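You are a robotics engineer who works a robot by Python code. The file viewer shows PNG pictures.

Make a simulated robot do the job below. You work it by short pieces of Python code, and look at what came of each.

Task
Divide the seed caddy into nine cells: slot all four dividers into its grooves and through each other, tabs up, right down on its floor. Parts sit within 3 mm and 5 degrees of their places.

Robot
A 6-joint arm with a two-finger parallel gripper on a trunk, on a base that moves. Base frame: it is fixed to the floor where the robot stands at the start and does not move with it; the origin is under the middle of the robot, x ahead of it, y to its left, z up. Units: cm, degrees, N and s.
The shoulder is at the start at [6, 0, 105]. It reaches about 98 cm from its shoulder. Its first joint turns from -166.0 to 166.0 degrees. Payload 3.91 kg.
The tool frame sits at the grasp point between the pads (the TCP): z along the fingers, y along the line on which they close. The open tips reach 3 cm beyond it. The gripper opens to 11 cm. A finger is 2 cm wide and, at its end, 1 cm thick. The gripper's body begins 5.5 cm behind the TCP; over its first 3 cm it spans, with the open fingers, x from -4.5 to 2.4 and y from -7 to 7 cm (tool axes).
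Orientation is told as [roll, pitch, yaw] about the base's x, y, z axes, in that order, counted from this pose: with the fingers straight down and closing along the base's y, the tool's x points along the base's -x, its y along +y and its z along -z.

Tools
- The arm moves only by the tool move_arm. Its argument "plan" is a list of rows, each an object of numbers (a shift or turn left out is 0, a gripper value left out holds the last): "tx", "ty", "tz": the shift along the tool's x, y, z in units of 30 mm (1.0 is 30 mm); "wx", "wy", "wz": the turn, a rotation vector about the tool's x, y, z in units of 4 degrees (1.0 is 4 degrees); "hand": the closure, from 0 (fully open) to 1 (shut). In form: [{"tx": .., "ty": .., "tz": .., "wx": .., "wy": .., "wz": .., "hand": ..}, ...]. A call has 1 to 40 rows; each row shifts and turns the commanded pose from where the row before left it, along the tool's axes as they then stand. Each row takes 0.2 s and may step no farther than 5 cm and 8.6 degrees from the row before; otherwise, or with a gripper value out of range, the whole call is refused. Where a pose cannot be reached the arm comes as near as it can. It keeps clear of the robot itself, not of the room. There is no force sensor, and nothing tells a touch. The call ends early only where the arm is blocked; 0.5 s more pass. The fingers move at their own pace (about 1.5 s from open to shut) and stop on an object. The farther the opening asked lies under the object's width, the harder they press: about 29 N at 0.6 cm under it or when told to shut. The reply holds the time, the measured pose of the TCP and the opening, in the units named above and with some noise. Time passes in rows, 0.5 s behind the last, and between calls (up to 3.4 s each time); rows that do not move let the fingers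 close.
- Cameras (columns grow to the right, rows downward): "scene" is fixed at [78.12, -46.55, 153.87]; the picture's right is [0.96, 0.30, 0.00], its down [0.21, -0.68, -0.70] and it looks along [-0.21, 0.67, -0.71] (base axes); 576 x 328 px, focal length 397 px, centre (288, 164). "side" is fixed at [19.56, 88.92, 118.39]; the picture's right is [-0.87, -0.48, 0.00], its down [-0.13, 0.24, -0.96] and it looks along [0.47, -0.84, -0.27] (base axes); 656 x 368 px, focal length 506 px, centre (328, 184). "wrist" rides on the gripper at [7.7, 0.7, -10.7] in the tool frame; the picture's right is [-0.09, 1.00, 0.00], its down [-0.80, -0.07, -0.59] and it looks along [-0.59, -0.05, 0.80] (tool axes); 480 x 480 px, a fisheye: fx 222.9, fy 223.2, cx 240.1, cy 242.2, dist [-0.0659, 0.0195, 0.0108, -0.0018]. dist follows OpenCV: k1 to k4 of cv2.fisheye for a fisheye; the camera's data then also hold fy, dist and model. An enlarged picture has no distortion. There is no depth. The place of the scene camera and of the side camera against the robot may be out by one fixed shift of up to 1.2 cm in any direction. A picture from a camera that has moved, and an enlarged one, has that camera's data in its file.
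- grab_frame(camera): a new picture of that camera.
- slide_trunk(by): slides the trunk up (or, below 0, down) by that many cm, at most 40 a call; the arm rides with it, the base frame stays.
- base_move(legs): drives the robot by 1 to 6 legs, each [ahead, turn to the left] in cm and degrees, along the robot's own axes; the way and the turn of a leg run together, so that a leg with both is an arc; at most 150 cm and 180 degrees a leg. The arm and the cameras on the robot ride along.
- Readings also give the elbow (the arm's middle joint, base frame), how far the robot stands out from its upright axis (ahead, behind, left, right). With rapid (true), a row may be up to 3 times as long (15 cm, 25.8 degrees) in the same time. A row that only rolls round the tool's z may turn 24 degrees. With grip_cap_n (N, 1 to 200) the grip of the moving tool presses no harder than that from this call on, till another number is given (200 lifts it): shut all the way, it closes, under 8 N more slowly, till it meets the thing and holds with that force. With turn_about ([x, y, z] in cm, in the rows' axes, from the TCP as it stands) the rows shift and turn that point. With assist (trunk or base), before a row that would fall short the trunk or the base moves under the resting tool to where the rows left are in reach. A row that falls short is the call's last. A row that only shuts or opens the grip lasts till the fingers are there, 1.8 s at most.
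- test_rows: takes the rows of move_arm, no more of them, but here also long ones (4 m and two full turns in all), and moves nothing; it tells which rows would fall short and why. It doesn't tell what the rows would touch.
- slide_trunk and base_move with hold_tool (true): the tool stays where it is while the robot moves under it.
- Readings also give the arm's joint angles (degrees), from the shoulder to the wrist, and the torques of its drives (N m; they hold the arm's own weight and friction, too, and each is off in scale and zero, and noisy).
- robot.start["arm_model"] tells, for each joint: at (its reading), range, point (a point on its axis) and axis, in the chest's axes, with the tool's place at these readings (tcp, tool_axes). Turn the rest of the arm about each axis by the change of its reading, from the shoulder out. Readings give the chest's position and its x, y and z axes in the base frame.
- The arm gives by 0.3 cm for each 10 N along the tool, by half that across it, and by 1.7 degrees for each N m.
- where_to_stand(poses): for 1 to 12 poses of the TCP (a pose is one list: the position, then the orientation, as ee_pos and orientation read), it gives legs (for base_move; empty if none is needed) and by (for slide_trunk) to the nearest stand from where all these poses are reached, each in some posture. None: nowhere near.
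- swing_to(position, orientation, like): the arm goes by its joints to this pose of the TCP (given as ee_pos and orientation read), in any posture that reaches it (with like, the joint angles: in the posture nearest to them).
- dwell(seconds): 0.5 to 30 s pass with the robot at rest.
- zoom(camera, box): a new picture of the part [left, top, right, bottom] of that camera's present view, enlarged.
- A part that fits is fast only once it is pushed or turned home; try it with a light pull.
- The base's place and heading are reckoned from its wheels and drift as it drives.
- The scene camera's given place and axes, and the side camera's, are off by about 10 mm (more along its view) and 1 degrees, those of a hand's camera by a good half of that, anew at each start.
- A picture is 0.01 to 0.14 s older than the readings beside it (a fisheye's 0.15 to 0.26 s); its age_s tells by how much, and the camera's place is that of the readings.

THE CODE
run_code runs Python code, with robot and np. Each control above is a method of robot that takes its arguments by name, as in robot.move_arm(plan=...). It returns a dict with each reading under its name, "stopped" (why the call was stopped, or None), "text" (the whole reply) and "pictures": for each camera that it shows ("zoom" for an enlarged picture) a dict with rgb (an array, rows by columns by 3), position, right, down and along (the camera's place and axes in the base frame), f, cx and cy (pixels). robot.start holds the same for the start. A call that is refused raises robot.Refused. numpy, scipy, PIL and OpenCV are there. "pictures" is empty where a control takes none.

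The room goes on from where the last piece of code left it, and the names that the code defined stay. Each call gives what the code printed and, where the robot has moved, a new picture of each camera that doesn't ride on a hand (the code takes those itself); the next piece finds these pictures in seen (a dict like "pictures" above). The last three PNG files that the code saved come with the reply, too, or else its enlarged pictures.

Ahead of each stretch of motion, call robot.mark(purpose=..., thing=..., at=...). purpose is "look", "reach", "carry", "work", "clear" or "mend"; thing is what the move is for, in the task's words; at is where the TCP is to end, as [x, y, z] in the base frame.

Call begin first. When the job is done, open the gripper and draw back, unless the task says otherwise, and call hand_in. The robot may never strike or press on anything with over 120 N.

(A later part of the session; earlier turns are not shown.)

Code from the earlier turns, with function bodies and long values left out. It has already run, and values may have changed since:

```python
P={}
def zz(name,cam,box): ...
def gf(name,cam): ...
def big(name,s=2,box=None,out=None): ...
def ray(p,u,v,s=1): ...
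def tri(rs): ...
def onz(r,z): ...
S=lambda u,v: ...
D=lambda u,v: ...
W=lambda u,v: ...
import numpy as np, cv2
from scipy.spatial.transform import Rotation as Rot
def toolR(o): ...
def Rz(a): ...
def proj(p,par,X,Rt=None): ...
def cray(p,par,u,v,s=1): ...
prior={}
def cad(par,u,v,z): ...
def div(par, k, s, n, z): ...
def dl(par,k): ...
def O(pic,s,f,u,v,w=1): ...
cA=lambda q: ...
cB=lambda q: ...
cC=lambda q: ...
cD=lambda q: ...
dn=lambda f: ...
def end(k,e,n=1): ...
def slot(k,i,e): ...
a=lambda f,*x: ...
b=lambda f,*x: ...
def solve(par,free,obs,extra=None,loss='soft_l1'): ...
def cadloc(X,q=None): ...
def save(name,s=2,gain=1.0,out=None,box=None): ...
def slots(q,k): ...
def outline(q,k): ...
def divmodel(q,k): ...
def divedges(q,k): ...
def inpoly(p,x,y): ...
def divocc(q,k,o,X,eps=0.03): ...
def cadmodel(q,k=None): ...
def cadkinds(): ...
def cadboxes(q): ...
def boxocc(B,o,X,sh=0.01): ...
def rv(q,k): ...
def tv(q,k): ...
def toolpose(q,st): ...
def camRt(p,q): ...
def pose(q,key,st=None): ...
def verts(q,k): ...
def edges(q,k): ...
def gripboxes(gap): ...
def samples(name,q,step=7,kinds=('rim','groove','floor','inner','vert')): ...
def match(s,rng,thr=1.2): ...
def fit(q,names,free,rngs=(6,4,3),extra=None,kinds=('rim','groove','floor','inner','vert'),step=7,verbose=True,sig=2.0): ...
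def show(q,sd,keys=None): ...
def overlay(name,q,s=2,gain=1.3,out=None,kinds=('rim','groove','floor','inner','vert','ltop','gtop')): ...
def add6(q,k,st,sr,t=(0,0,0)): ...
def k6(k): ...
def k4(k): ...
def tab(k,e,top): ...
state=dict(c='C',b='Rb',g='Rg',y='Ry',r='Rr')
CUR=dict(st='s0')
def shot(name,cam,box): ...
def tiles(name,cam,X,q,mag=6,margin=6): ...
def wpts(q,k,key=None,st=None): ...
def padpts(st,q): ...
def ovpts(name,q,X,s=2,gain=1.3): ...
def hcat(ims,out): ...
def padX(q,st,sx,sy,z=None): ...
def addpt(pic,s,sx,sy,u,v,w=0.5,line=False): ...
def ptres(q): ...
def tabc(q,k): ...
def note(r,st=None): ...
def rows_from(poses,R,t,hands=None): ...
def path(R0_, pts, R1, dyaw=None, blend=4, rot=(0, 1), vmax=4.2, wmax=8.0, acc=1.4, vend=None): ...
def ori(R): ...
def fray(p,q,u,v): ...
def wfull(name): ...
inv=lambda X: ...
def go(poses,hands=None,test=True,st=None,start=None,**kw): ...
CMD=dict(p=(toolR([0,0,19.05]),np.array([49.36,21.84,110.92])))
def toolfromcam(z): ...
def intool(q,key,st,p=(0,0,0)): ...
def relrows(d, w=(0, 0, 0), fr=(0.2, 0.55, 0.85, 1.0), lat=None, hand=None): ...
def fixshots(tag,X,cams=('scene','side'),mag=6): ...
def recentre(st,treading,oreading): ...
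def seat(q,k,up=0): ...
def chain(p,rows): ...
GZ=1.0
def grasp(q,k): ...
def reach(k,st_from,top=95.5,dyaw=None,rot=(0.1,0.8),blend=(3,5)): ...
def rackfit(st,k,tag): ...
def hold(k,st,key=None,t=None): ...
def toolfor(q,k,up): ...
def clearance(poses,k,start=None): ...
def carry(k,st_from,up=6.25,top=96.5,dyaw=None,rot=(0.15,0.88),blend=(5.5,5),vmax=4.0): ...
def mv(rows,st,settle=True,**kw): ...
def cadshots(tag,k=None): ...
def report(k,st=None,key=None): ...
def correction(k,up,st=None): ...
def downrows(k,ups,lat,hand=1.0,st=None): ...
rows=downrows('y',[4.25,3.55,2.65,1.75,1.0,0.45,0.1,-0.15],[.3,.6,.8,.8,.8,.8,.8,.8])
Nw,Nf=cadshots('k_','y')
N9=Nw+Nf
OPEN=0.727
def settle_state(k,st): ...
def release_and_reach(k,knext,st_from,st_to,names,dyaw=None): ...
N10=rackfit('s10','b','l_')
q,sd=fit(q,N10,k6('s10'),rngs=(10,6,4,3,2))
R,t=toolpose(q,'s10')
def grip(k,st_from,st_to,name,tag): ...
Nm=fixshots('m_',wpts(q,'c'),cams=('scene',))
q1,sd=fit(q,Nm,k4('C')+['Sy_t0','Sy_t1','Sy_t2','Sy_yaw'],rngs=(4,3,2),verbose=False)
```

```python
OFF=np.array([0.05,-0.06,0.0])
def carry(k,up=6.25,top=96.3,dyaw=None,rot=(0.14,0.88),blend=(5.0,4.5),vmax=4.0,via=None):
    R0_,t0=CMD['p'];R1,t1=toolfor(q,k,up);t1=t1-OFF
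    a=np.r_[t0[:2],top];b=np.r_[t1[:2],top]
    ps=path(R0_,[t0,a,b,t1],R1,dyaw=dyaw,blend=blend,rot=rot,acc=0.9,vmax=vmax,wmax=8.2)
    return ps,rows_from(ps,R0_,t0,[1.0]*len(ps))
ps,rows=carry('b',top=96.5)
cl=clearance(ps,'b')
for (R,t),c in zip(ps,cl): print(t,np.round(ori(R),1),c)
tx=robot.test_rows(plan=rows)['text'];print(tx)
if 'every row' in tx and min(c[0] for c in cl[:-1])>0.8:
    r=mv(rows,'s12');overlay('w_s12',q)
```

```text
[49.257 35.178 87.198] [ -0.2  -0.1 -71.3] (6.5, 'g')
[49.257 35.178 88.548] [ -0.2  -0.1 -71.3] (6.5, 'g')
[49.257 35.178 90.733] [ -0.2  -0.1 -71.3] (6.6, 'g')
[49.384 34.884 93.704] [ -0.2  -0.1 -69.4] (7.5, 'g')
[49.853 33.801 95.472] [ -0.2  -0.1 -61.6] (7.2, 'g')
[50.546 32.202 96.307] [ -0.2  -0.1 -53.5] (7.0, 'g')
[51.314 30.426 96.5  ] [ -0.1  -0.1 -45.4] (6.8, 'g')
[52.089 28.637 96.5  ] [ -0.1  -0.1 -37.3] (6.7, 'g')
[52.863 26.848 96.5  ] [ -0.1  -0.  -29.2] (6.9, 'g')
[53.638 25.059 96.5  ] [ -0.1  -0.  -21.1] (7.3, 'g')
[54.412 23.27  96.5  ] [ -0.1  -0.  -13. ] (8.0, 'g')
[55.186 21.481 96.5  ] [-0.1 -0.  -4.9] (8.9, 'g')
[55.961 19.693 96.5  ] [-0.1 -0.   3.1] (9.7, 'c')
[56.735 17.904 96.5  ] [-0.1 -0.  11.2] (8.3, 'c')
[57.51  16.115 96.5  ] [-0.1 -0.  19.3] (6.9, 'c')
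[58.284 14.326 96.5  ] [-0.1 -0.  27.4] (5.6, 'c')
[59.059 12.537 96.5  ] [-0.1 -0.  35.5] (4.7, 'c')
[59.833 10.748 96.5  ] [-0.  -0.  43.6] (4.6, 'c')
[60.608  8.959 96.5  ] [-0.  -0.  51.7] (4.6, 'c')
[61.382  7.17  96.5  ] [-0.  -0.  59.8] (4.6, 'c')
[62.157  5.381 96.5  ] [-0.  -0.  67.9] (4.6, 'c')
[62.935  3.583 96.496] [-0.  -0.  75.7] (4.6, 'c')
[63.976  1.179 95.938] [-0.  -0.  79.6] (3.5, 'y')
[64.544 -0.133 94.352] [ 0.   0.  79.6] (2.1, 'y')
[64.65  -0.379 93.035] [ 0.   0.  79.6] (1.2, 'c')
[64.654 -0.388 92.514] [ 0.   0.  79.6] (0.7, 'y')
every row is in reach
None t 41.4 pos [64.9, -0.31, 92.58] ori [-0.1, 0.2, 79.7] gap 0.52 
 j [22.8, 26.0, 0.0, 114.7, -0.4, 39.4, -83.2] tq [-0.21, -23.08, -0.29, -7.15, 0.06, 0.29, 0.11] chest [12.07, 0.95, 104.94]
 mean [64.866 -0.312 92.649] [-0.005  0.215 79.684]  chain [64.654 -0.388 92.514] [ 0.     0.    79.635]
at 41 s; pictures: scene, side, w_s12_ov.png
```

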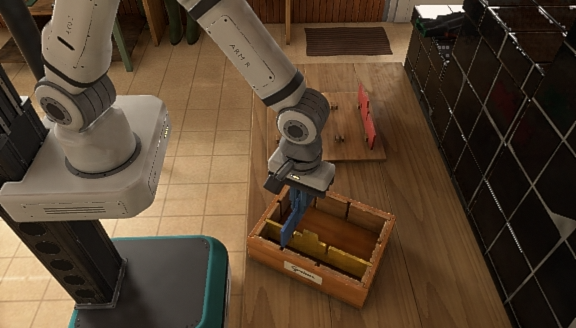

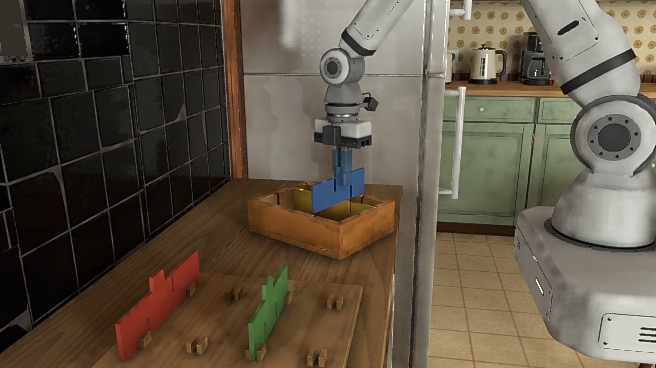

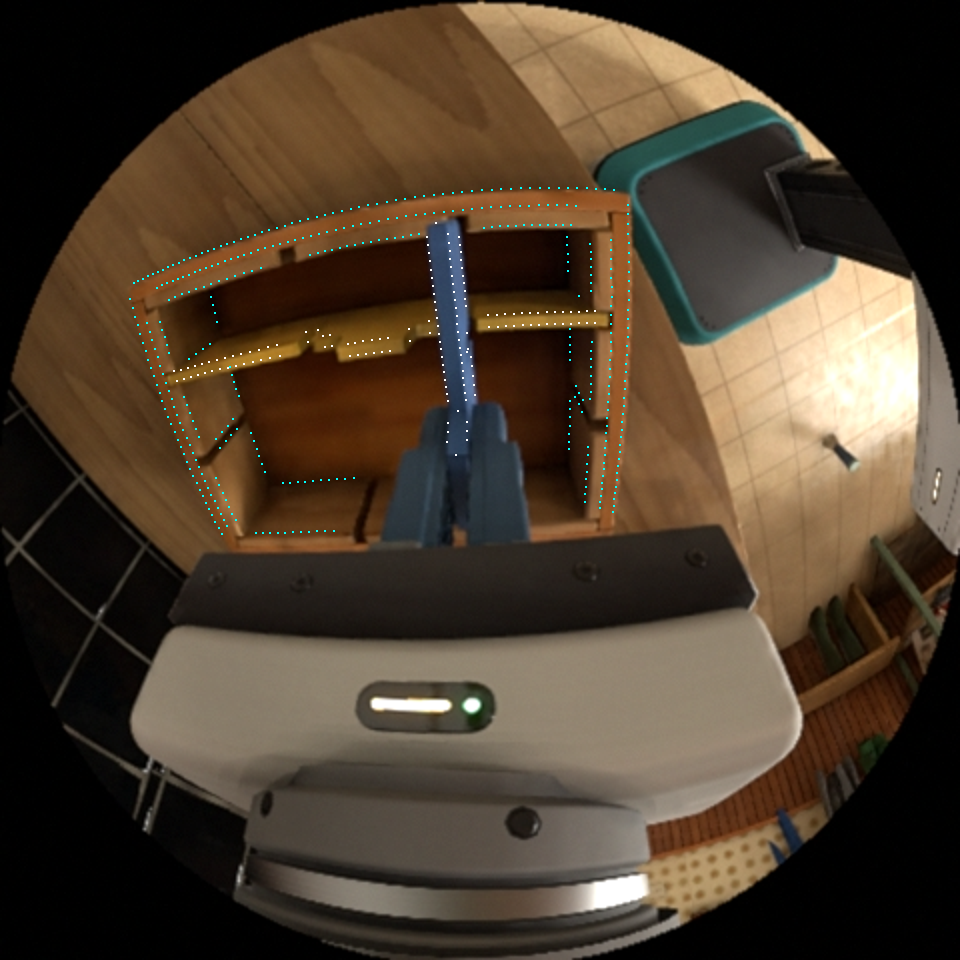

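```python
def skeys(): return [state[j]+s for j in 'bgyr' if state[j][0]=='S' for s in('_t0','_t1','_t2','_yaw','_lean')]
def measure(k,tag,st=None,first=(12,8,5)):
    global q
    st=st or CUR['st']
    Nw,Nf=cadshots(tag,k)
    q,sd=fit(q,Nw,k6(st),rngs=first,verbose=False)
    q,sd=fit(q,Nw+Nf,k6(st)+k6(state[k]),rngs=(8,5,3),verbose=False)
    q,sd=fit(q,Nw+Nf,k6(st)+k6(state[k])+skeys()+['C_t0','C_t1','C_yaw'],rngs=(4,3,2));show(q,sd)
    for j in 'ybrg':
        if state[j][0] in 'SH': print(j);report(j)
    R,t=toolpose(q,st);print('tool',t,ori(R))
    return Nw+Nf
N12=measure('b','o_')
shot('o_h','wrist',[180,95,280,195]);overlay('o_h',q,gain=1.8)
shot('o_S','scene',[245,180,400,290]);overlay('o_S',q,2.4);shot('o_D','side',[280,160,400,230]);overlay('o_D',q,2)
```

```text
o_w00/c n90 0.68; o_w00/y n47 0.45; o_w01/c n181 0.33; o_w01/y n74 0.63; o_w10/c n112 0.73; o_w10/b n122 0.23; o_w10/y n130 0.53; o_w11/c n29 0.48; o_w11/b n83 0.19; o_w11/y n8 0.16; o_w20/c n191 0.20; o_w20/b n116 0.20; o_w20/y n72 0.31; o_w21/c n169 0.13; o_w21/b n51 0.12; o_f/c n138 0.58; o_f/b n62 0.21; o_g/c n3 1.26; o_g/b n163 0.30; o_g/y n125 0.35; o_sc00/c n30 0.31; o_sc00/b n5 0.10; o_sc01/c n187 0.22; o_sc01/b n91 0.36; o_sc01/y n121 0.73; o_sc02/c n55 0.27; o_sc10/c n120 0.12; o_sc11/c n179 0.19; o_sc11/y n114 0.41; o_sc12/c n142 0.17; o_sc12/y n21 0.60; o_si00/c n222 0.41; o_si00/b n102 0.31; o_si00/y n34 0.33; o_si01/c n156 0.44; o_si01/b n32 0.22; o_si10/c n120 0.46; o_si10/b n216 0.37; o_si10/y n75 0.40; o_si11/c n182 0.69; o_si11/b n37 0.22; o_si11/y n60 0.43
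s12_t0=0.051(0.007) s12_t1=-0.103(0.010) s12_t2=-0.240(0.010) s12_r0=-0.030(0.063) s12_r1=-0.204(0.038) s12_r2=-0.020(0.030) Hb3_t0=-0.949(0.007) Hb3_t1=-0.004(0.004) Hb3_t2=0.993(0.012) Hb3_r0=-0.352(0.044) Hb3_r1=0.262(0.093) Hb3_r2=0.014(0.041) Sy_t0=69.426(0.007) Sy_t1=-4.017(0.006) Sy_t2=85.144(0.008) Sy_yaw=169.498(0.038) Sy_lean=0.048(0.186) C_t0=70.007(0.004) C_t1=-0.477(0.004) C_yaw=-10.382(0.025)
y
   near_bottom along,across,up [-0.066 -0.041 -0.067]
   far_bottom along,across,up [-0.066  0.007 -0.067]
   near_top along,across,up [-0.066 -0.046 -0.067]
   far_top along,across,up [-0.066  0.003 -0.067]
   turn [ 0.048 -0.    -0.12 ]
b
   near_bottom along,across,up [-0.034  0.156  6.341]
   far_bottom along,across,up [-0.034  0.152  6.198]
   near_top along,across,up [-0.082  0.179  6.341]
   far_top along,across,up [-0.081  0.175  6.198]
   turn [-0.235 -0.484  0.014]
tool [64.884 -0.416 92.477] [-0.117  0.222 79.647]
at 41 s; pictures: o_h_ov.png, o_S_ov.png, o_D_ov.png
```

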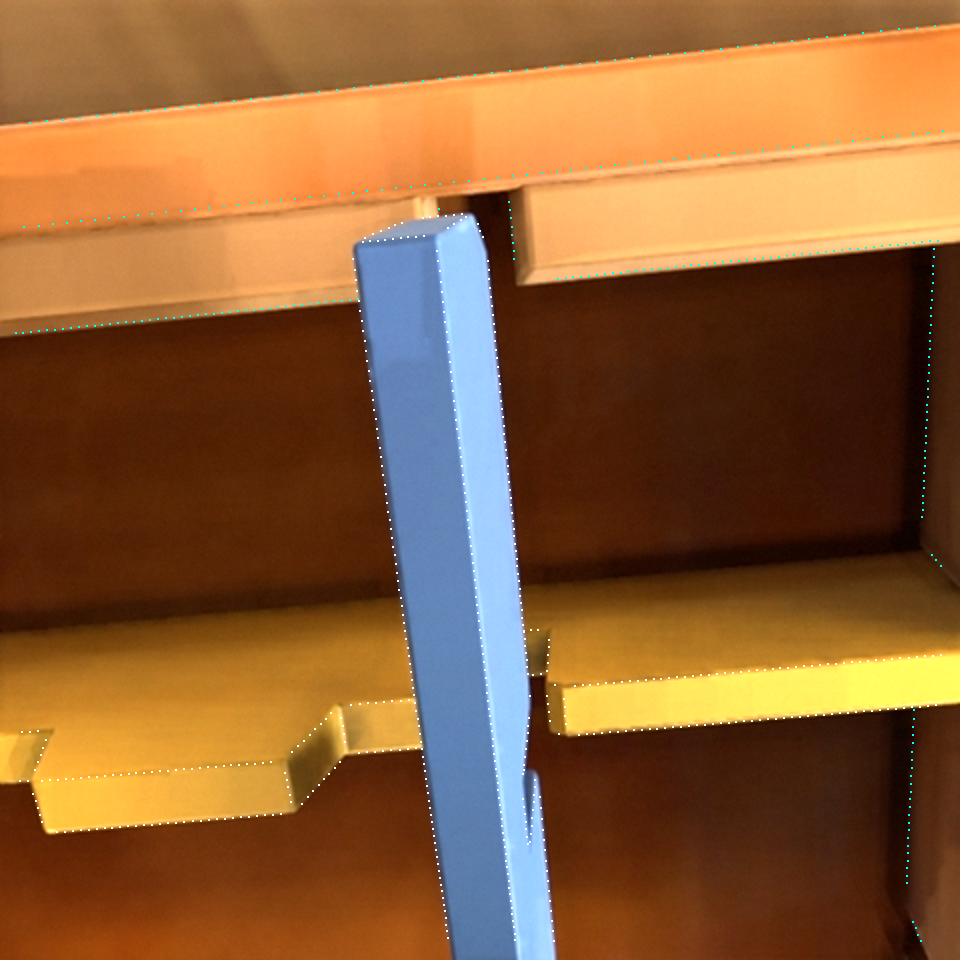

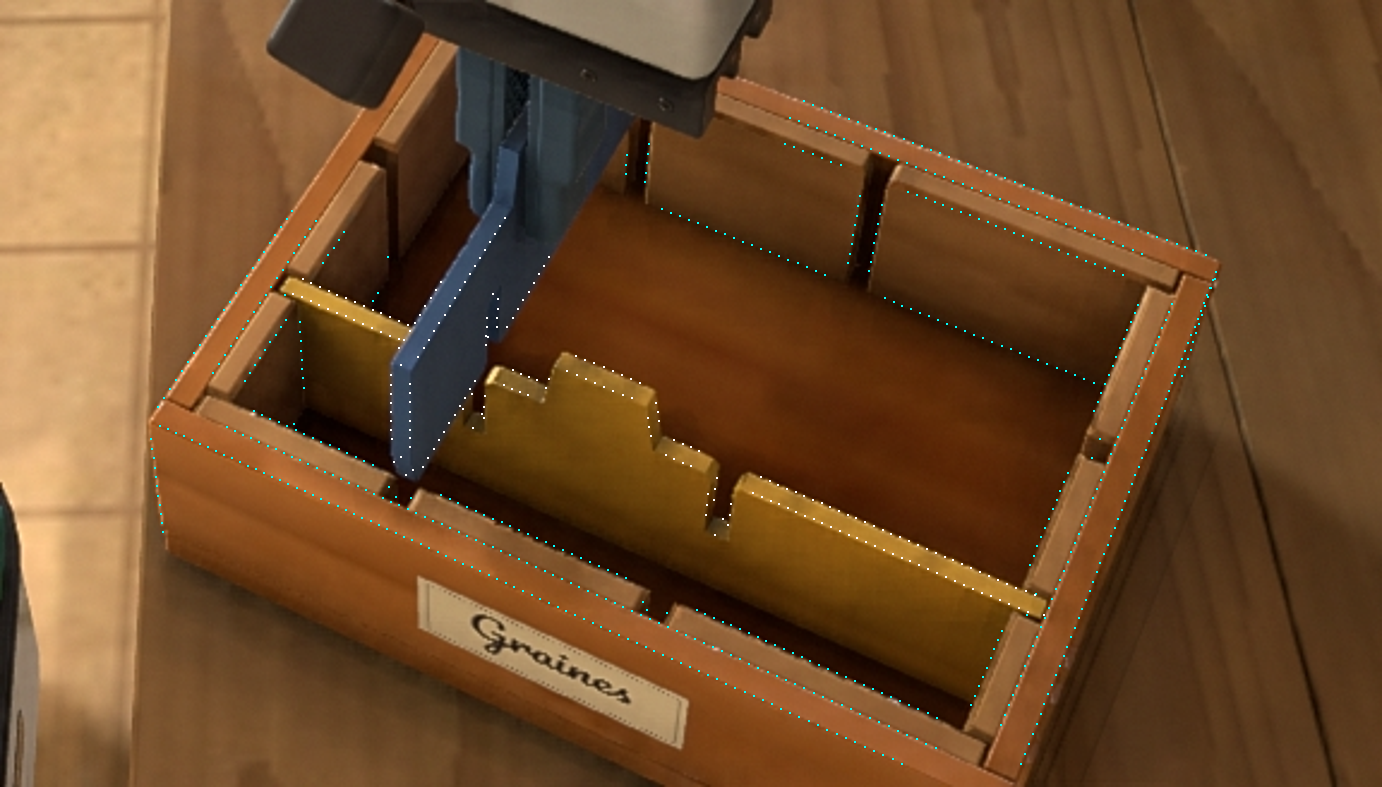

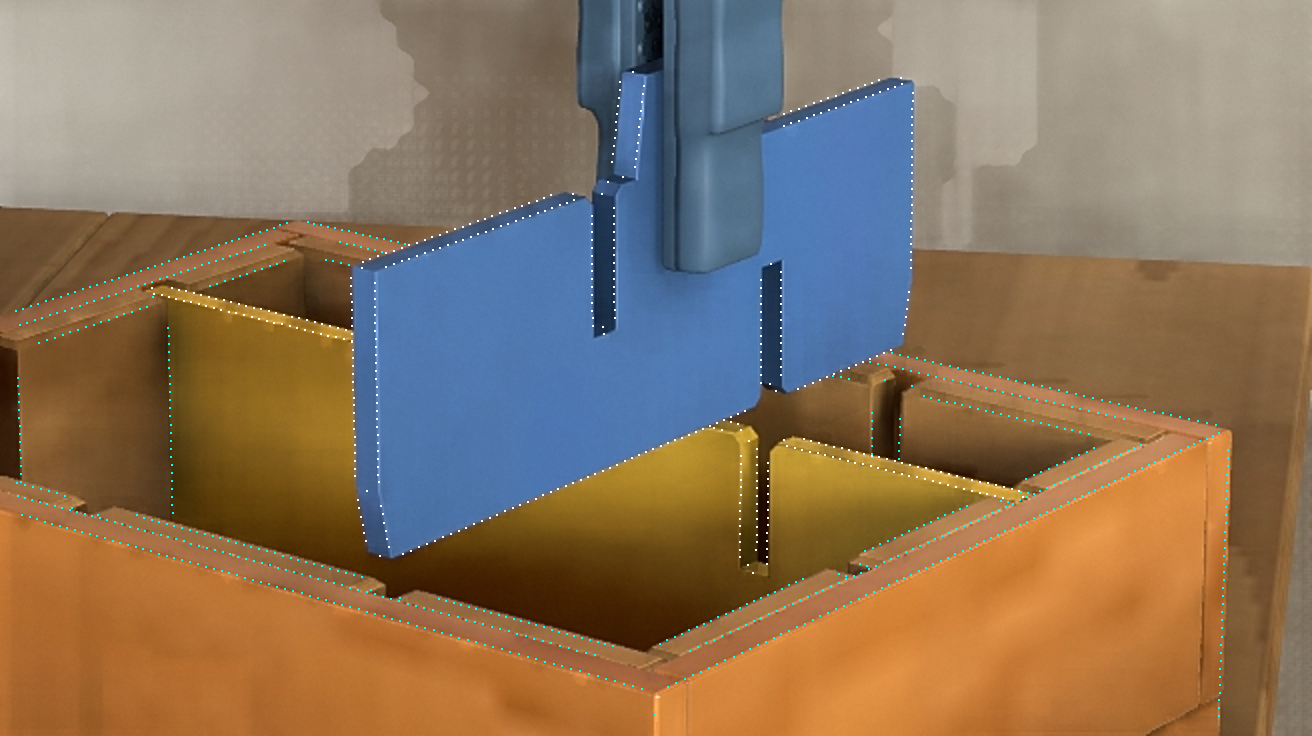

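```python
def downrows(k,ups,lat,hand=1.0,st=None,bias=(0,0),rg=0.8):
    st=st or CUR['st'];R0_,t0=toolpose(q,st);ps=[]
    R1,t1=toolfor(q,k,0);t1=t1+seat(q,k)[0]@np.array([bias[0],bias[1],0]);rvv=Rot.from_matrix(R0_.T@R1).as_rotvec()*rg
    for u,l in zip(ups,lat):
        t=np.r_[t0[:2]+(t1[:2]-t0[:2])*l,t1[2]+u];ps.append((R0_@Rot.from_rotvec(rvv*l).as_matrix(),t))
    return rows_from(ps,R0_,t0,[hand]*len(ps))
rows=downrows('b',[6.17,6.02,5.82,5.55,5.15,4.55,3.9,3.45,3.25],[.6,1,1,1,1,1,1,1,1],bias=(-0.02,0.03))
r=mv(rows,'s13')
N13=measure('b','p_')
shot('p_h','wrist',[180,95,280,195]);overlay('p_h',q,gain=1.8)
shot('p_D','side',[280,160,400,230]);overlay('p_D',q,2)
```

```text
None t 44.0 pos [64.8, -0.4, 89.54] ori [-0.3, -0.4, 79.7] gap 0.52 
 j [23.1, 29.0, 0.0, 115.9, 0.7, 34.9, -84.3] tq [-0.7, -23.87, -0.24, -6.88, 0.14, 0.24, 0.1] chest [12.07, 0.95, 104.94]
 mean [64.75  -0.257 89.601] [-0.21  -0.385 79.652]  chain [64.489 -0.417 89.487] [-0.188 -0.387 79.623]
p_w00/c n106 0.67; p_w00/y n20 0.34; p_w01/c n161 0.25; p_w01/y n73 0.69; p_w10/c n108 0.68; p_w10/b n119 0.15; p_w10/y n134 0.72; p_w11/c n31 0.72; p_w11/b n48 0.34; p_w11/y n24 0.10; p_w20/c n183 0.18; p_w20/b n86 0.13; p_w20/y n78 0.38; p_w21/c n152 0.17; p_w21/b n27 0.19; p_f/c n136 0.50; p_f/b n59 0.13; p_g/b n155 0.27; p_g/y n130 0.51; p_sc00/c n1 0.10; p_sc01/c n177 0.20; p_sc01/b n58 0.67; p_sc01/y n100 0.80; p_sc02/c n48 0.29; p_sc10/c n126 0.14; p_sc11/c n162 0.19; p_sc11/y n123 0.46; p_sc12/c n140 0.14; p_sc12/y n16 0.54; p_si00/c n330 0.34; p_si00/b n67 0.18; p_si00/y n59 0.40; p_si01/c n121 0.51; p_si01/b n21 0.20; p_si10/c n229 0.40; p_si10/b n163 0.26; p_si10/y n83 0.44; p_si11/c n162 0.52; p_si11/b n39 0.24; p_si11/y n15 0.53
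s13_t0=0.036(0.007) s13_t1=-0.289(0.007) s13_t2=-0.169(0.010) s13_r0=0.015(0.063) s13_r1=-0.105(0.044) s13_r2=0.042(0.030) Hb3_t0=-0.947(0.008) Hb3_t1=-0.004(0.004) Hb3_t2=1.003(0.013) Hb3_r0=-0.327(0.050) Hb3_r1=0.235(0.103) Hb3_r2=-0.022(0.044) Sy_t0=69.428(0.007) Sy_t1=-4.016(0.006) Sy_t2=85.145(0.008) Sy_yaw=169.484(0.039) Sy_lean=0.064(0.188) C_t0=70.006(0.004) C_t1=-0.475(0.004) C_yaw=-10.384(0.025)
y
   near_bottom along,across,up [-0.07  -0.041 -0.066]
   far_bottom along,across,up [-0.07   0.012 -0.066]
   near_top along,across,up [-0.07  -0.047 -0.066]
   far_top along,across,up [-0.07   0.005 -0.066]
   turn [ 0.064 -0.    -0.132]
b
   near_bottom along,across,up [-0.092  0.029  3.261]
   far_bottom along,across,up [-0.092  0.014  3.311]
   near_top along,across,up [-0.076  0.039  3.261]
   far_top along,across,up [-0.075  0.024  3.311]
   turn [-0.106  0.167  0.052]
tool [64.735 -0.402 89.494] [-0.221 -0.403 79.647]
at 44 s; pictures: scene, side, p_h_ov.png, p_D_ov.png
```

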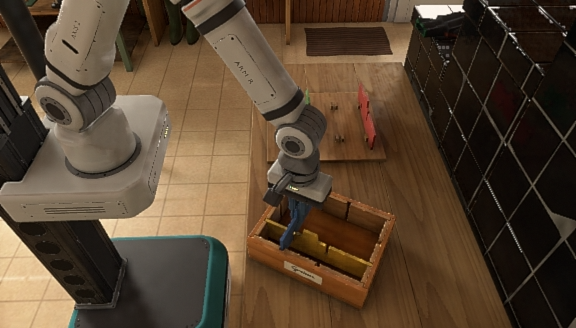

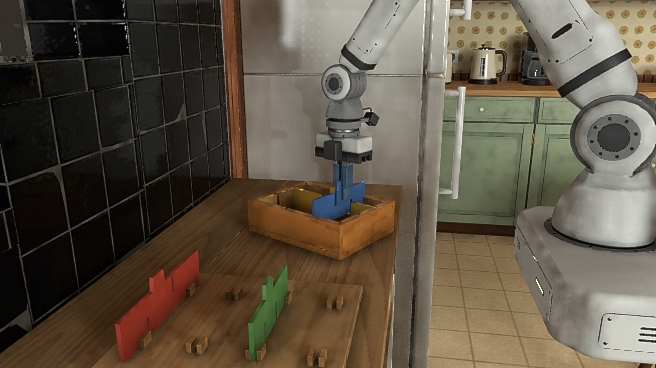

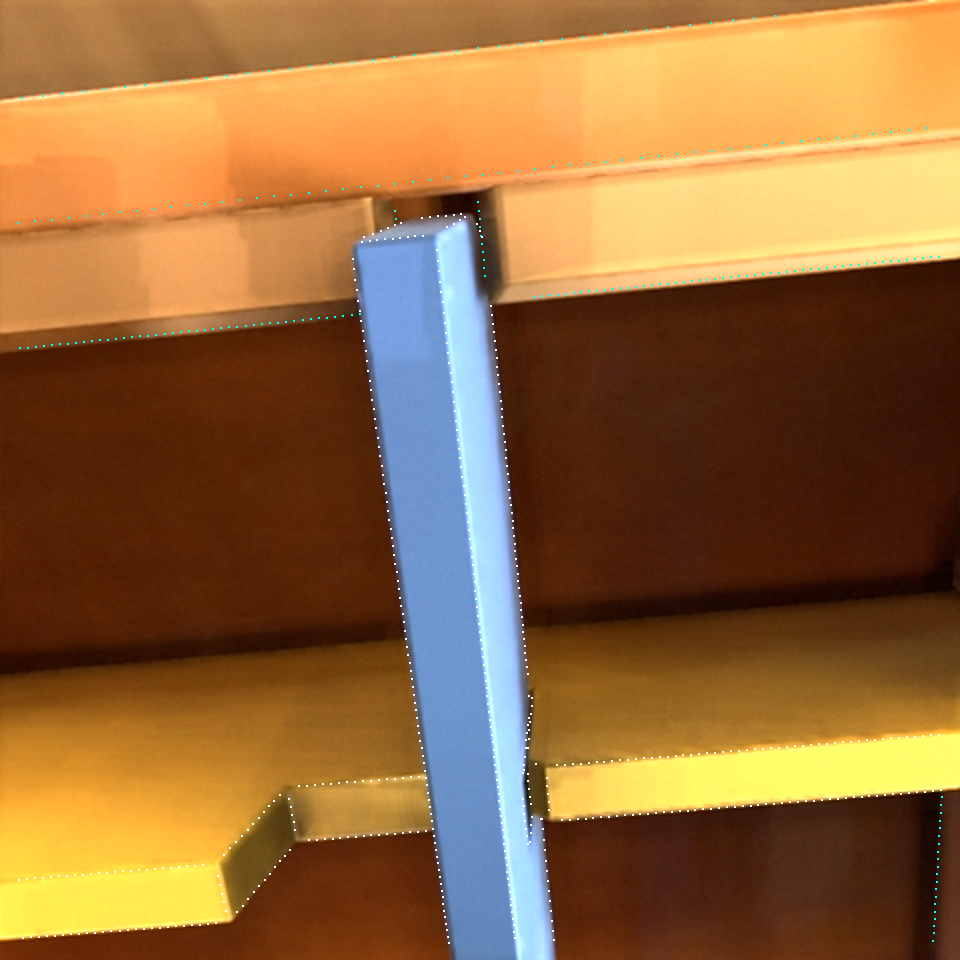

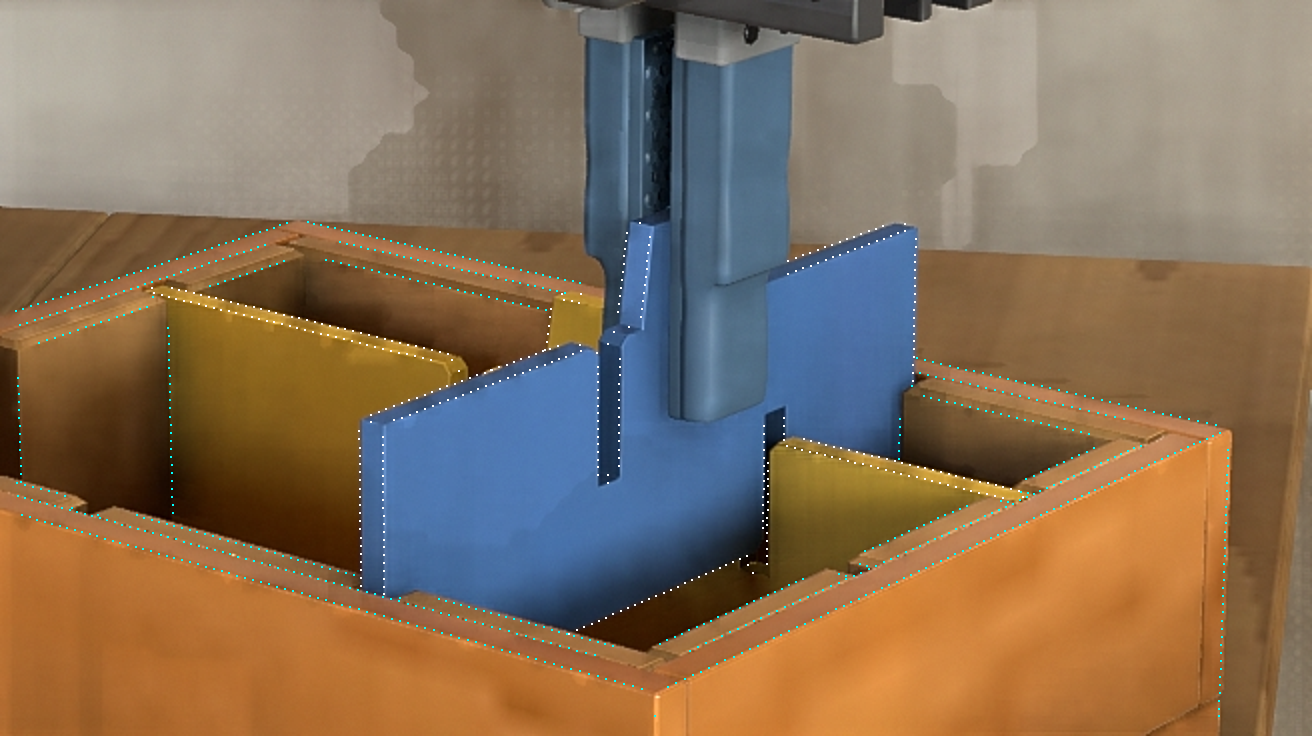

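```python
rows=downrows('b',[3.12,2.85,2.5,2.0,1.35,0.7,0.2,-0.08,-0.22],[.6,1,1,1,1,1,1,1,1],bias=(-0.03,0.03),rg=0.4)
r=mv(rows,'s14')
q['s14_t2']-=0.05
N14=measure('b','q_')
shot('q_h','wrist',[180,95,280,195]);overlay('q_h',q,gain=1.8)
shot('q_D','side',[280,160,400,230]);overlay('q_D',q,2)
```

```text
None t 46.3 pos [64.57, -0.24, 86.12] ori [-0.3, -0.2, 79.7] gap 0.52 
 j [23.0, 32.8, 0.0, 116.5, 0.4, 30.4, -84.0] tq [-0.59, -22.34, -0.55, -5.52, 0.35, 0.28, 0.07] chest [12.05, 0.94, 104.95]
 mean [64.579 -0.188 86.154] [-0.239 -0.196 79.677]  chain [64.475 -0.458 85.984] [-0.23  -0.321 79.602]
q_w00/c n113 0.34; q_w01/c n175 0.30; q_w01/b n39 0.68; q_w01/y n81 0.40; q_w02/c n39 0.28; q_w10/c n120 0.36; q_w11/c n69 0.42; q_w11/y n171 0.74; q_w12/c n57 0.37; q_w20/c n87 0.71; q_w20/b n67 0.09; q_w30/c n127 0.16; q_w31/c n201 0.20; q_w31/y n80 0.48; q_w32/c n63 0.14; q_f/c n106 0.22; q_f/b n38 0.11; q_g/b n126 0.19; q_g/y n149 0.55; q_sc01/c n155 0.17; q_sc01/b n24 0.54; q_sc01/y n81 0.71; q_sc02/c n49 0.17; q_sc10/c n118 0.16; q_sc11/c n161 0.15; q_sc11/y n123 0.44; q_sc12/c n140 0.14; q_sc12/y n16 0.67; q_si00/c n327 0.41; q_si00/b n36 0.17; q_si00/y n83 0.24; q_si01/c n116 0.50; q_si01/b n36 0.10; q_si01/y n1 1.03; q_si10/c n250 0.40; q_si10/b n95 0.18; q_si10/y n96 0.29; q_si11/c n158 0.67; q_si11/b n59 0.12; q_si11/y n3 0.36
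s14_t0=0.087(0.006) s14_t1=-0.343(0.006) s14_t2=0.003(0.008) s14_r0=-0.013(0.065) s14_r1=-0.036(0.046) s14_r2=0.002(0.029) Hb3_t0=-0.924(0.011) Hb3_t1=-0.008(0.006) Hb3_t2=1.048(0.013) Hb3_r0=0.029(0.194) Hb3_r1=0.163(0.121) Hb3_r2=-0.065(0.072) Sy_t0=69.375(0.006) Sy_t1=-4.007(0.005) Sy_t2=85.150(0.007) Sy_yaw=169.496(0.039) Sy_lean=0.276(0.202) C_t0=70.004(0.004) C_t1=-0.472(0.004) C_yaw=-10.388(0.026)
y
   near_bottom along,across,up [-0.018 -0.014 -0.061]
   far_bottom along,across,up [-0.018  0.033 -0.061]
   near_top along,across,up [-0.018 -0.041 -0.061]
   far_top along,across,up [-0.018  0.006 -0.061]
   turn [ 0.276 -0.    -0.116]
b
   near_bottom along,across,up [ 0.038  0.03  -0.069]
   far_bottom along,across,up [ 0.038 -0.002 -0.062]
   near_top along,across,up [ 0.041  0.007 -0.069]
   far_top along,across,up [ 0.041 -0.026 -0.062]
   turn [0.244 0.023 0.109]
tool [64.674 -0.479 86.191] [-0.215 -0.186 79.657]
at 46 s; pictures: scene, side, q_h_ov.png, q_D_ov.png
```

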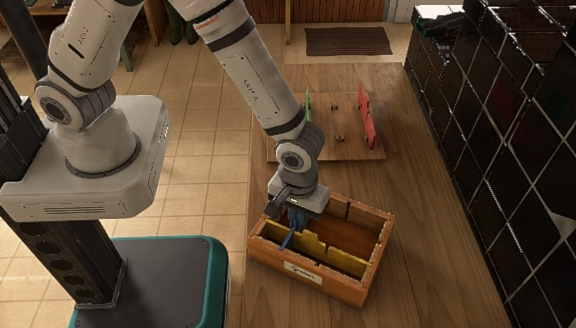

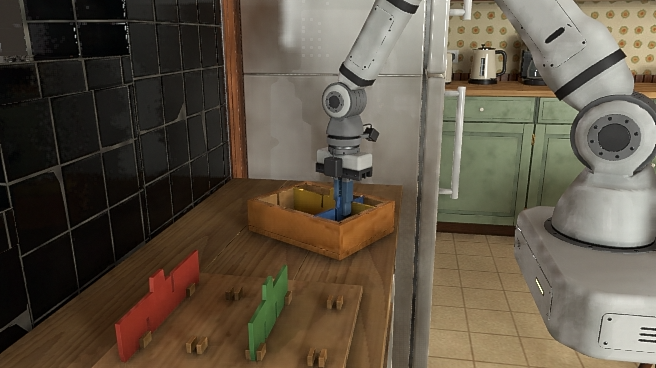

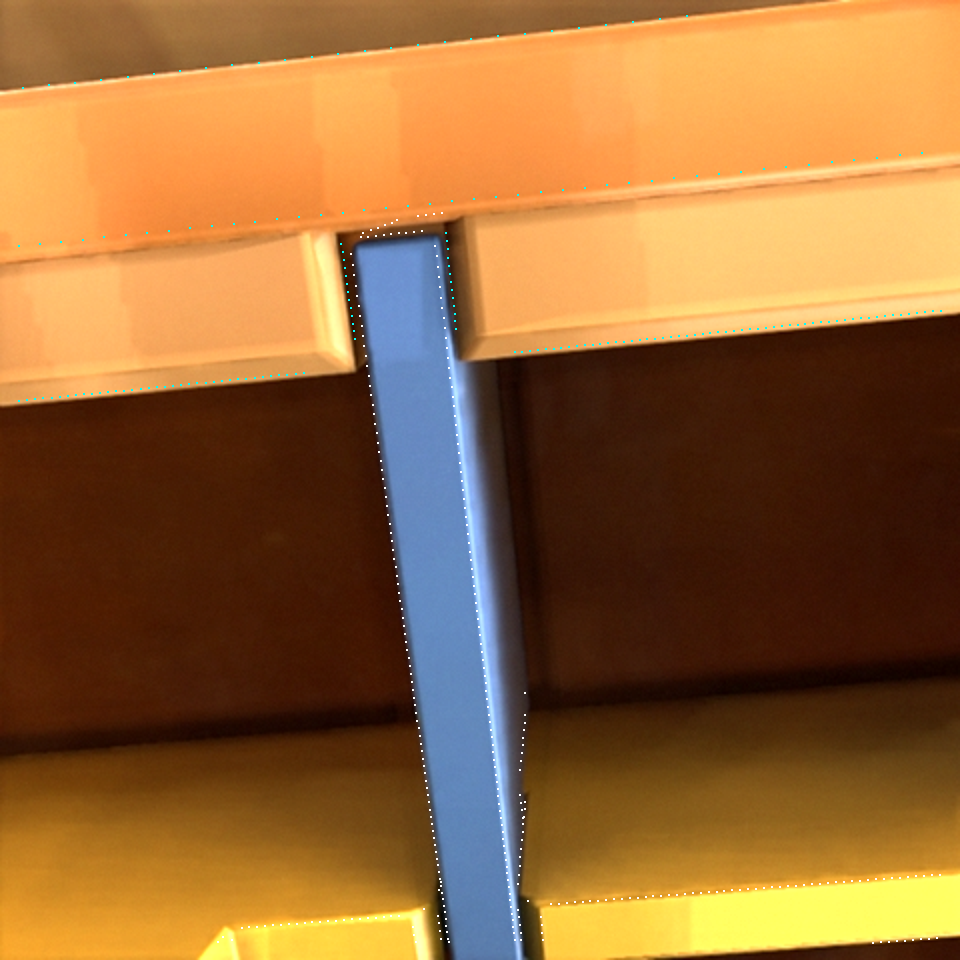

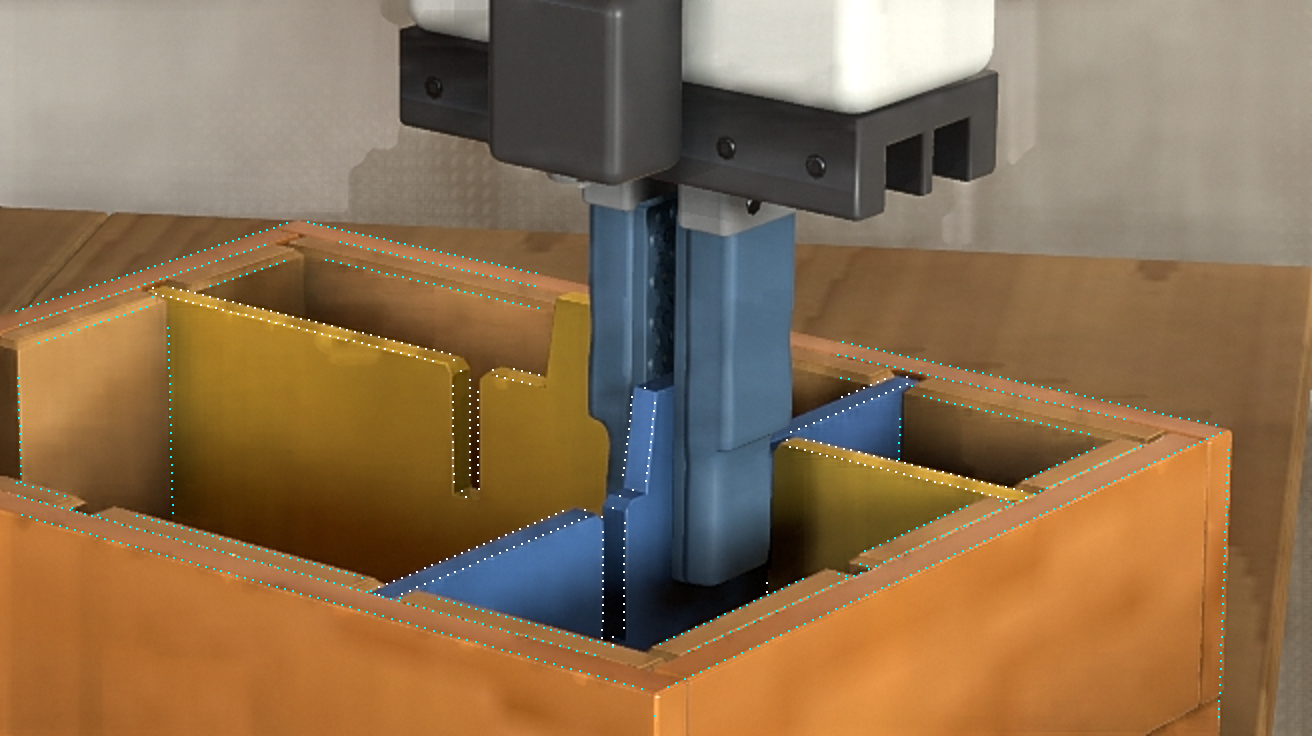

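```python
OFF=np.array([0.11,-0.04,0.05])
def release_and_reach(k,knext,st_from,st_to,names,dyaw=None):
    settle_state(k,st_from)
    R0_,t0=CMD['p'];Rv,tv_=toolpose(q,st_from)
    ups=[0.5,1.9,3.7,5.2,5.8];ps=[(Rv,tv_+[0,0,u]) for u in ups]
    rows=[dict(hand=OPEN)]+rows_from(ps,Rv,tv_,[OPEN]*len(ps))
    robot.mark(purpose='clear',thing=names[0],at=[float(x) for x in ps[-1][1]])
    r=robot.move_arm(plan=rows);CMD['p']=chain(CMD['p'],rows);note(r)
    assert not r['stopped'] and r['finger_gap']>2.5
    R0_,ta=CMD['p'];R1,t1=grasp(q,knext);t1=t1-OFF
    ps=path(R0_,[ta,np.r_[t1[:2],94.5],t1],R1,dyaw=dyaw,blend=5,rot=(0.0,0.78),acc=1.1,wmax=8.2)
    cl=clearance(ps,None);print(cl)
    rows=rows_from(ps,R0_,ta,[OPEN]*len(ps))
    tx=robot.test_rows(plan=rows)['text'];print(len(rows),tx)
    assert 'every row' in tx and min(c[0] for c in cl)>0.8
    robot.mark(purpose='reach',thing=names[1],at=[float(x) for x in t1])
    return mv(rows,st_to)
r=release_and_reach('b','r','s14','s15',('blue divider','red divider'))
N15=rackfit('s15','r','r_')
for n in N15: P[n]['skip']='cyb'
q,sd=fit(q,N15,k6('s15'),rngs=(10,6,4,3,2));show(q,sd)
R,t=toolpose(q,'s15');print(t,ori(R))
print(intool(q,'Rr','s15',(tabc(q,'r'),0,GZ)))
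overlay('w_s15',q);overlay('r_g',q)
```

```text
None t 48.3 pos [64.71, -0.4, 91.68] ori [-0.3, -0.2, 79.7] gap 3.05 
 j [23.0, 26.5, 0.0, 115.5, 0.3, 37.6, -83.9] tq [-0.34, -22.11, -0.23, -7.1, 0.06, 0.3, 0.03] chest [12.06, 0.96, 104.94]
[(1.9, 'b'), (2.0, 'b'), (2.0, 'b'), (2.7, 'b'), (4.0, 'c'), (4.1, 'c'), (4.2, 'c'), (4.4, 'c'), (5.0, 'c'), (6.3, 'c'), (8.0, 'c'), (9.9, 'c'), (9.7, 'r'), (8.5, 'r'), (7.6, 'r'), (7.0, 'r'), (6.6, 'r'), (6.3, 'r'), (5.7, 'r'), (4.8, 'r'), (4.0, 'r'), (1.5, 'r'), (1.1, 'r'), (1.1, 'r'), (1.1, 'r')]
25 every row is in reach
None t 54.3 pos [72.02, 43.45, 85.77] ori [-0.3, -0.2, -71.4] gap 3.05 
 j [-17.8, 56.0, 0.0, 68.5, -0.1, 55.7, 108.1] tq [-0.46, -34.66, -0.19, -8.35, 0.08, 0.27, 0.1] chest [12.08, 0.96, 104.94]
 mean [72.009 43.376 85.87 ] [ -0.207  -0.17  -71.418]  chain [71.838 43.272 85.729] [  0.      0.    -71.497]
r_r00/g n55 0.27; r_r01/g n56 0.26; r_r01/r n31 0.38; r_r10/r n148 0.29; r_r11/r n104 0.37; r_f/r n120 0.23; r_g/r n231 0.38
s15_t0=0.077(0.004) s15_t1=0.096(0.009) s15_t2=-0.094(0.017) s15_r0=-0.057(0.088) s15_r1=0.078(0.057) s15_r2=0.036(0.035)
[72.074 43.399 85.876] [ -0.205  -0.168 -71.399]
(array([-0.118, -0.173,  0.099]), array([-0.256,  0.169,  0.097]))
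at 54 s; pictures: scene, side, w_s15_ov.png, r_g_ov.png
```

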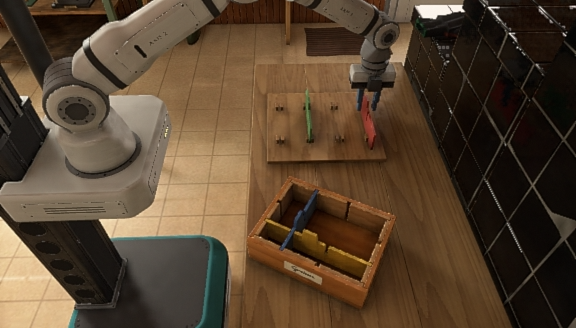

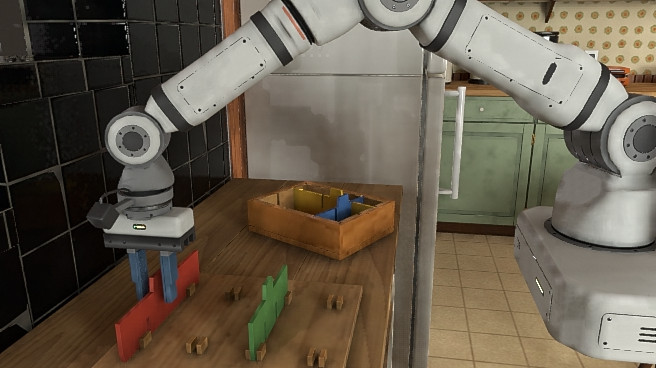

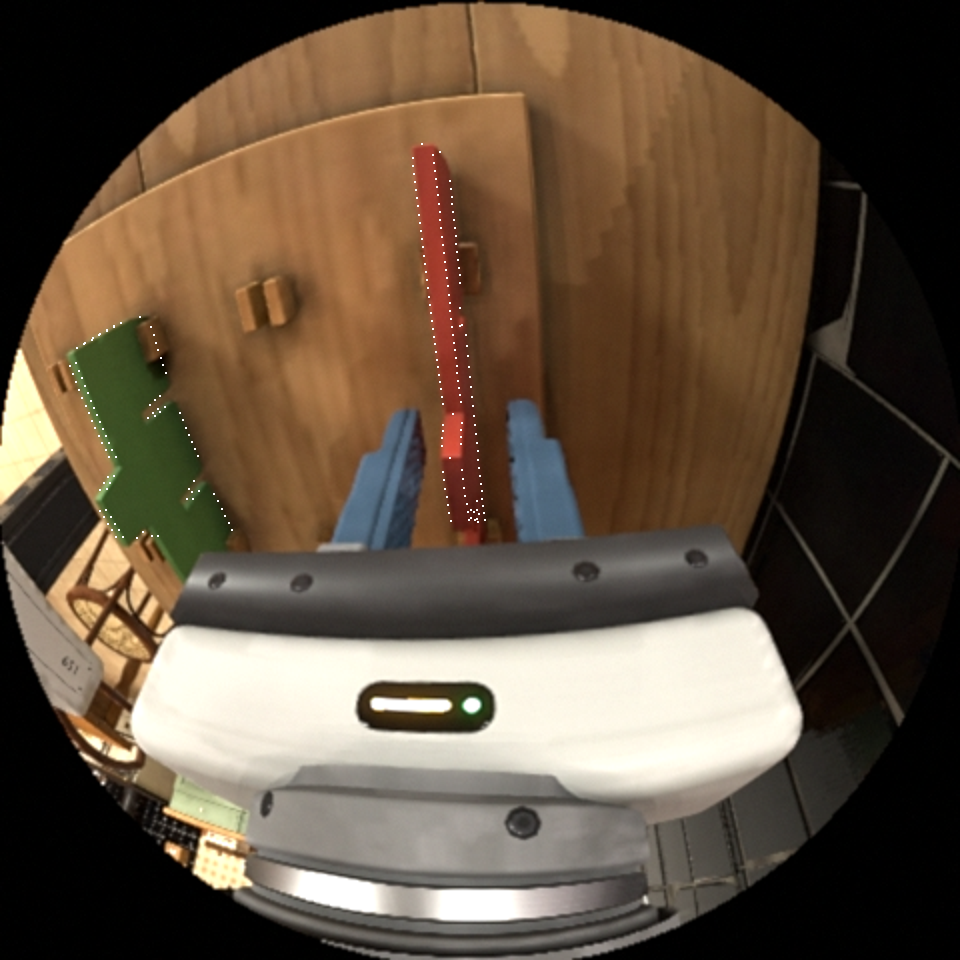

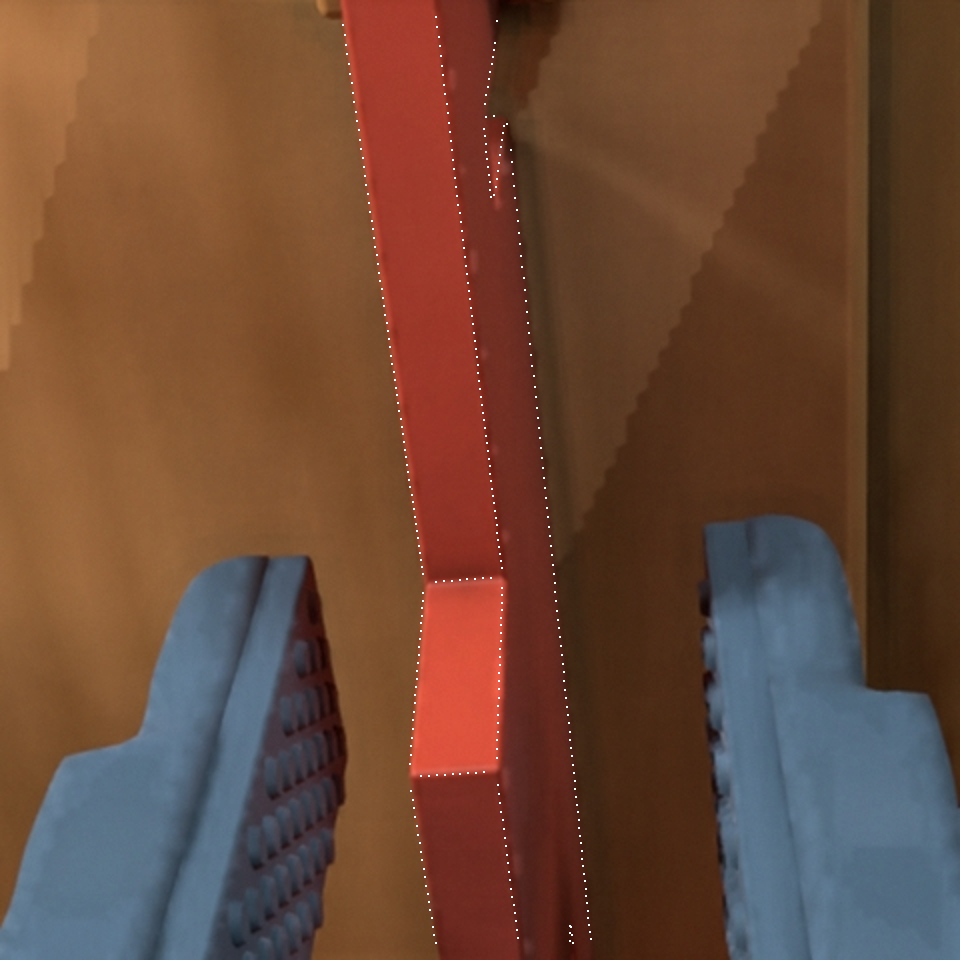

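```python
def grip(k,st_from,st_to,name):
    d,w=intool(q,state[k],st_from,(tabc(q,k),0,GZ));d0=intool(q,state[k],st_from)[0]
    w=(w-np.array([-0.3,0,0]))*0.6
    dz=float(np.clip(d[2],-0.15,0.15))
    first=dict(ty=float(d[1]/3),tz=dz/3,wx=float(w[0]/4),wy=float(w[1]/4),wz=float(w[2]/4),hand=0.85)
    robot.mark(purpose='reach',thing=name,at=[float(x) for x in grasp(q,k)[1]])
    rows=[first,dict(hand=1.0),dict(tx=0.0,hand=1.0)]
    r=robot.move_arm(plan=rows);CMD['p']=chain(CMD['p'],rows);note(r)
    assert 0.3<r['finger_gap']<0.7
    hold(k,st_from,'H'+k+'3',t=d0-[0,0,dz]);q['H'+k+'3_r0']=-0.3;prior['H'+k+'3_r0']=(-0.3,0.2)
    robot.mark(purpose='carry',thing=name,at=[float(x) for x in toolfor(q,k,0)[1]])
    return mv([dict(tz=-u/3,hand=1.0) for u in(0.2,0.4,0.3,0.1)],st_to,settle=False)
r=grip('r','s15','s16','red divider')
shot('s_A','side',[100,240,240,368]);overlay('s_A',q)
```

```text
None t 55.4 pos [71.89, 43.4, 85.61] ori [-0.3, -0.3, -71.4] gap 0.57 
 j [-17.8, 55.9, 0.0, 69.0, -0.1, 55.4, 108.2] tq [-0.41, -33.99, -0.08, -8.62, 0.12, 0.27, 0.07] chest [12.08, 0.96, 104.94]
None t 56.6 pos [71.86, 43.55, 86.55] ori [-0.3, -0.3, -71.4] gap 0.57 
 j [-17.8, 55.3, 0.0, 68.8, -0.1, 56.2, 108.2] tq [0.0, -34.33, -0.11, -8.7, 0.18, 0.24, 0.07] chest [12.09, 0.97, 104.94]
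 mean [71.917 43.43  86.596] [ -0.186  -0.26  -71.441]  chain [71.675 43.216 86.63 ] [ -0.026   0.101 -71.555]
at 57 s; pictures: scene, side, s_A_ov.png
```

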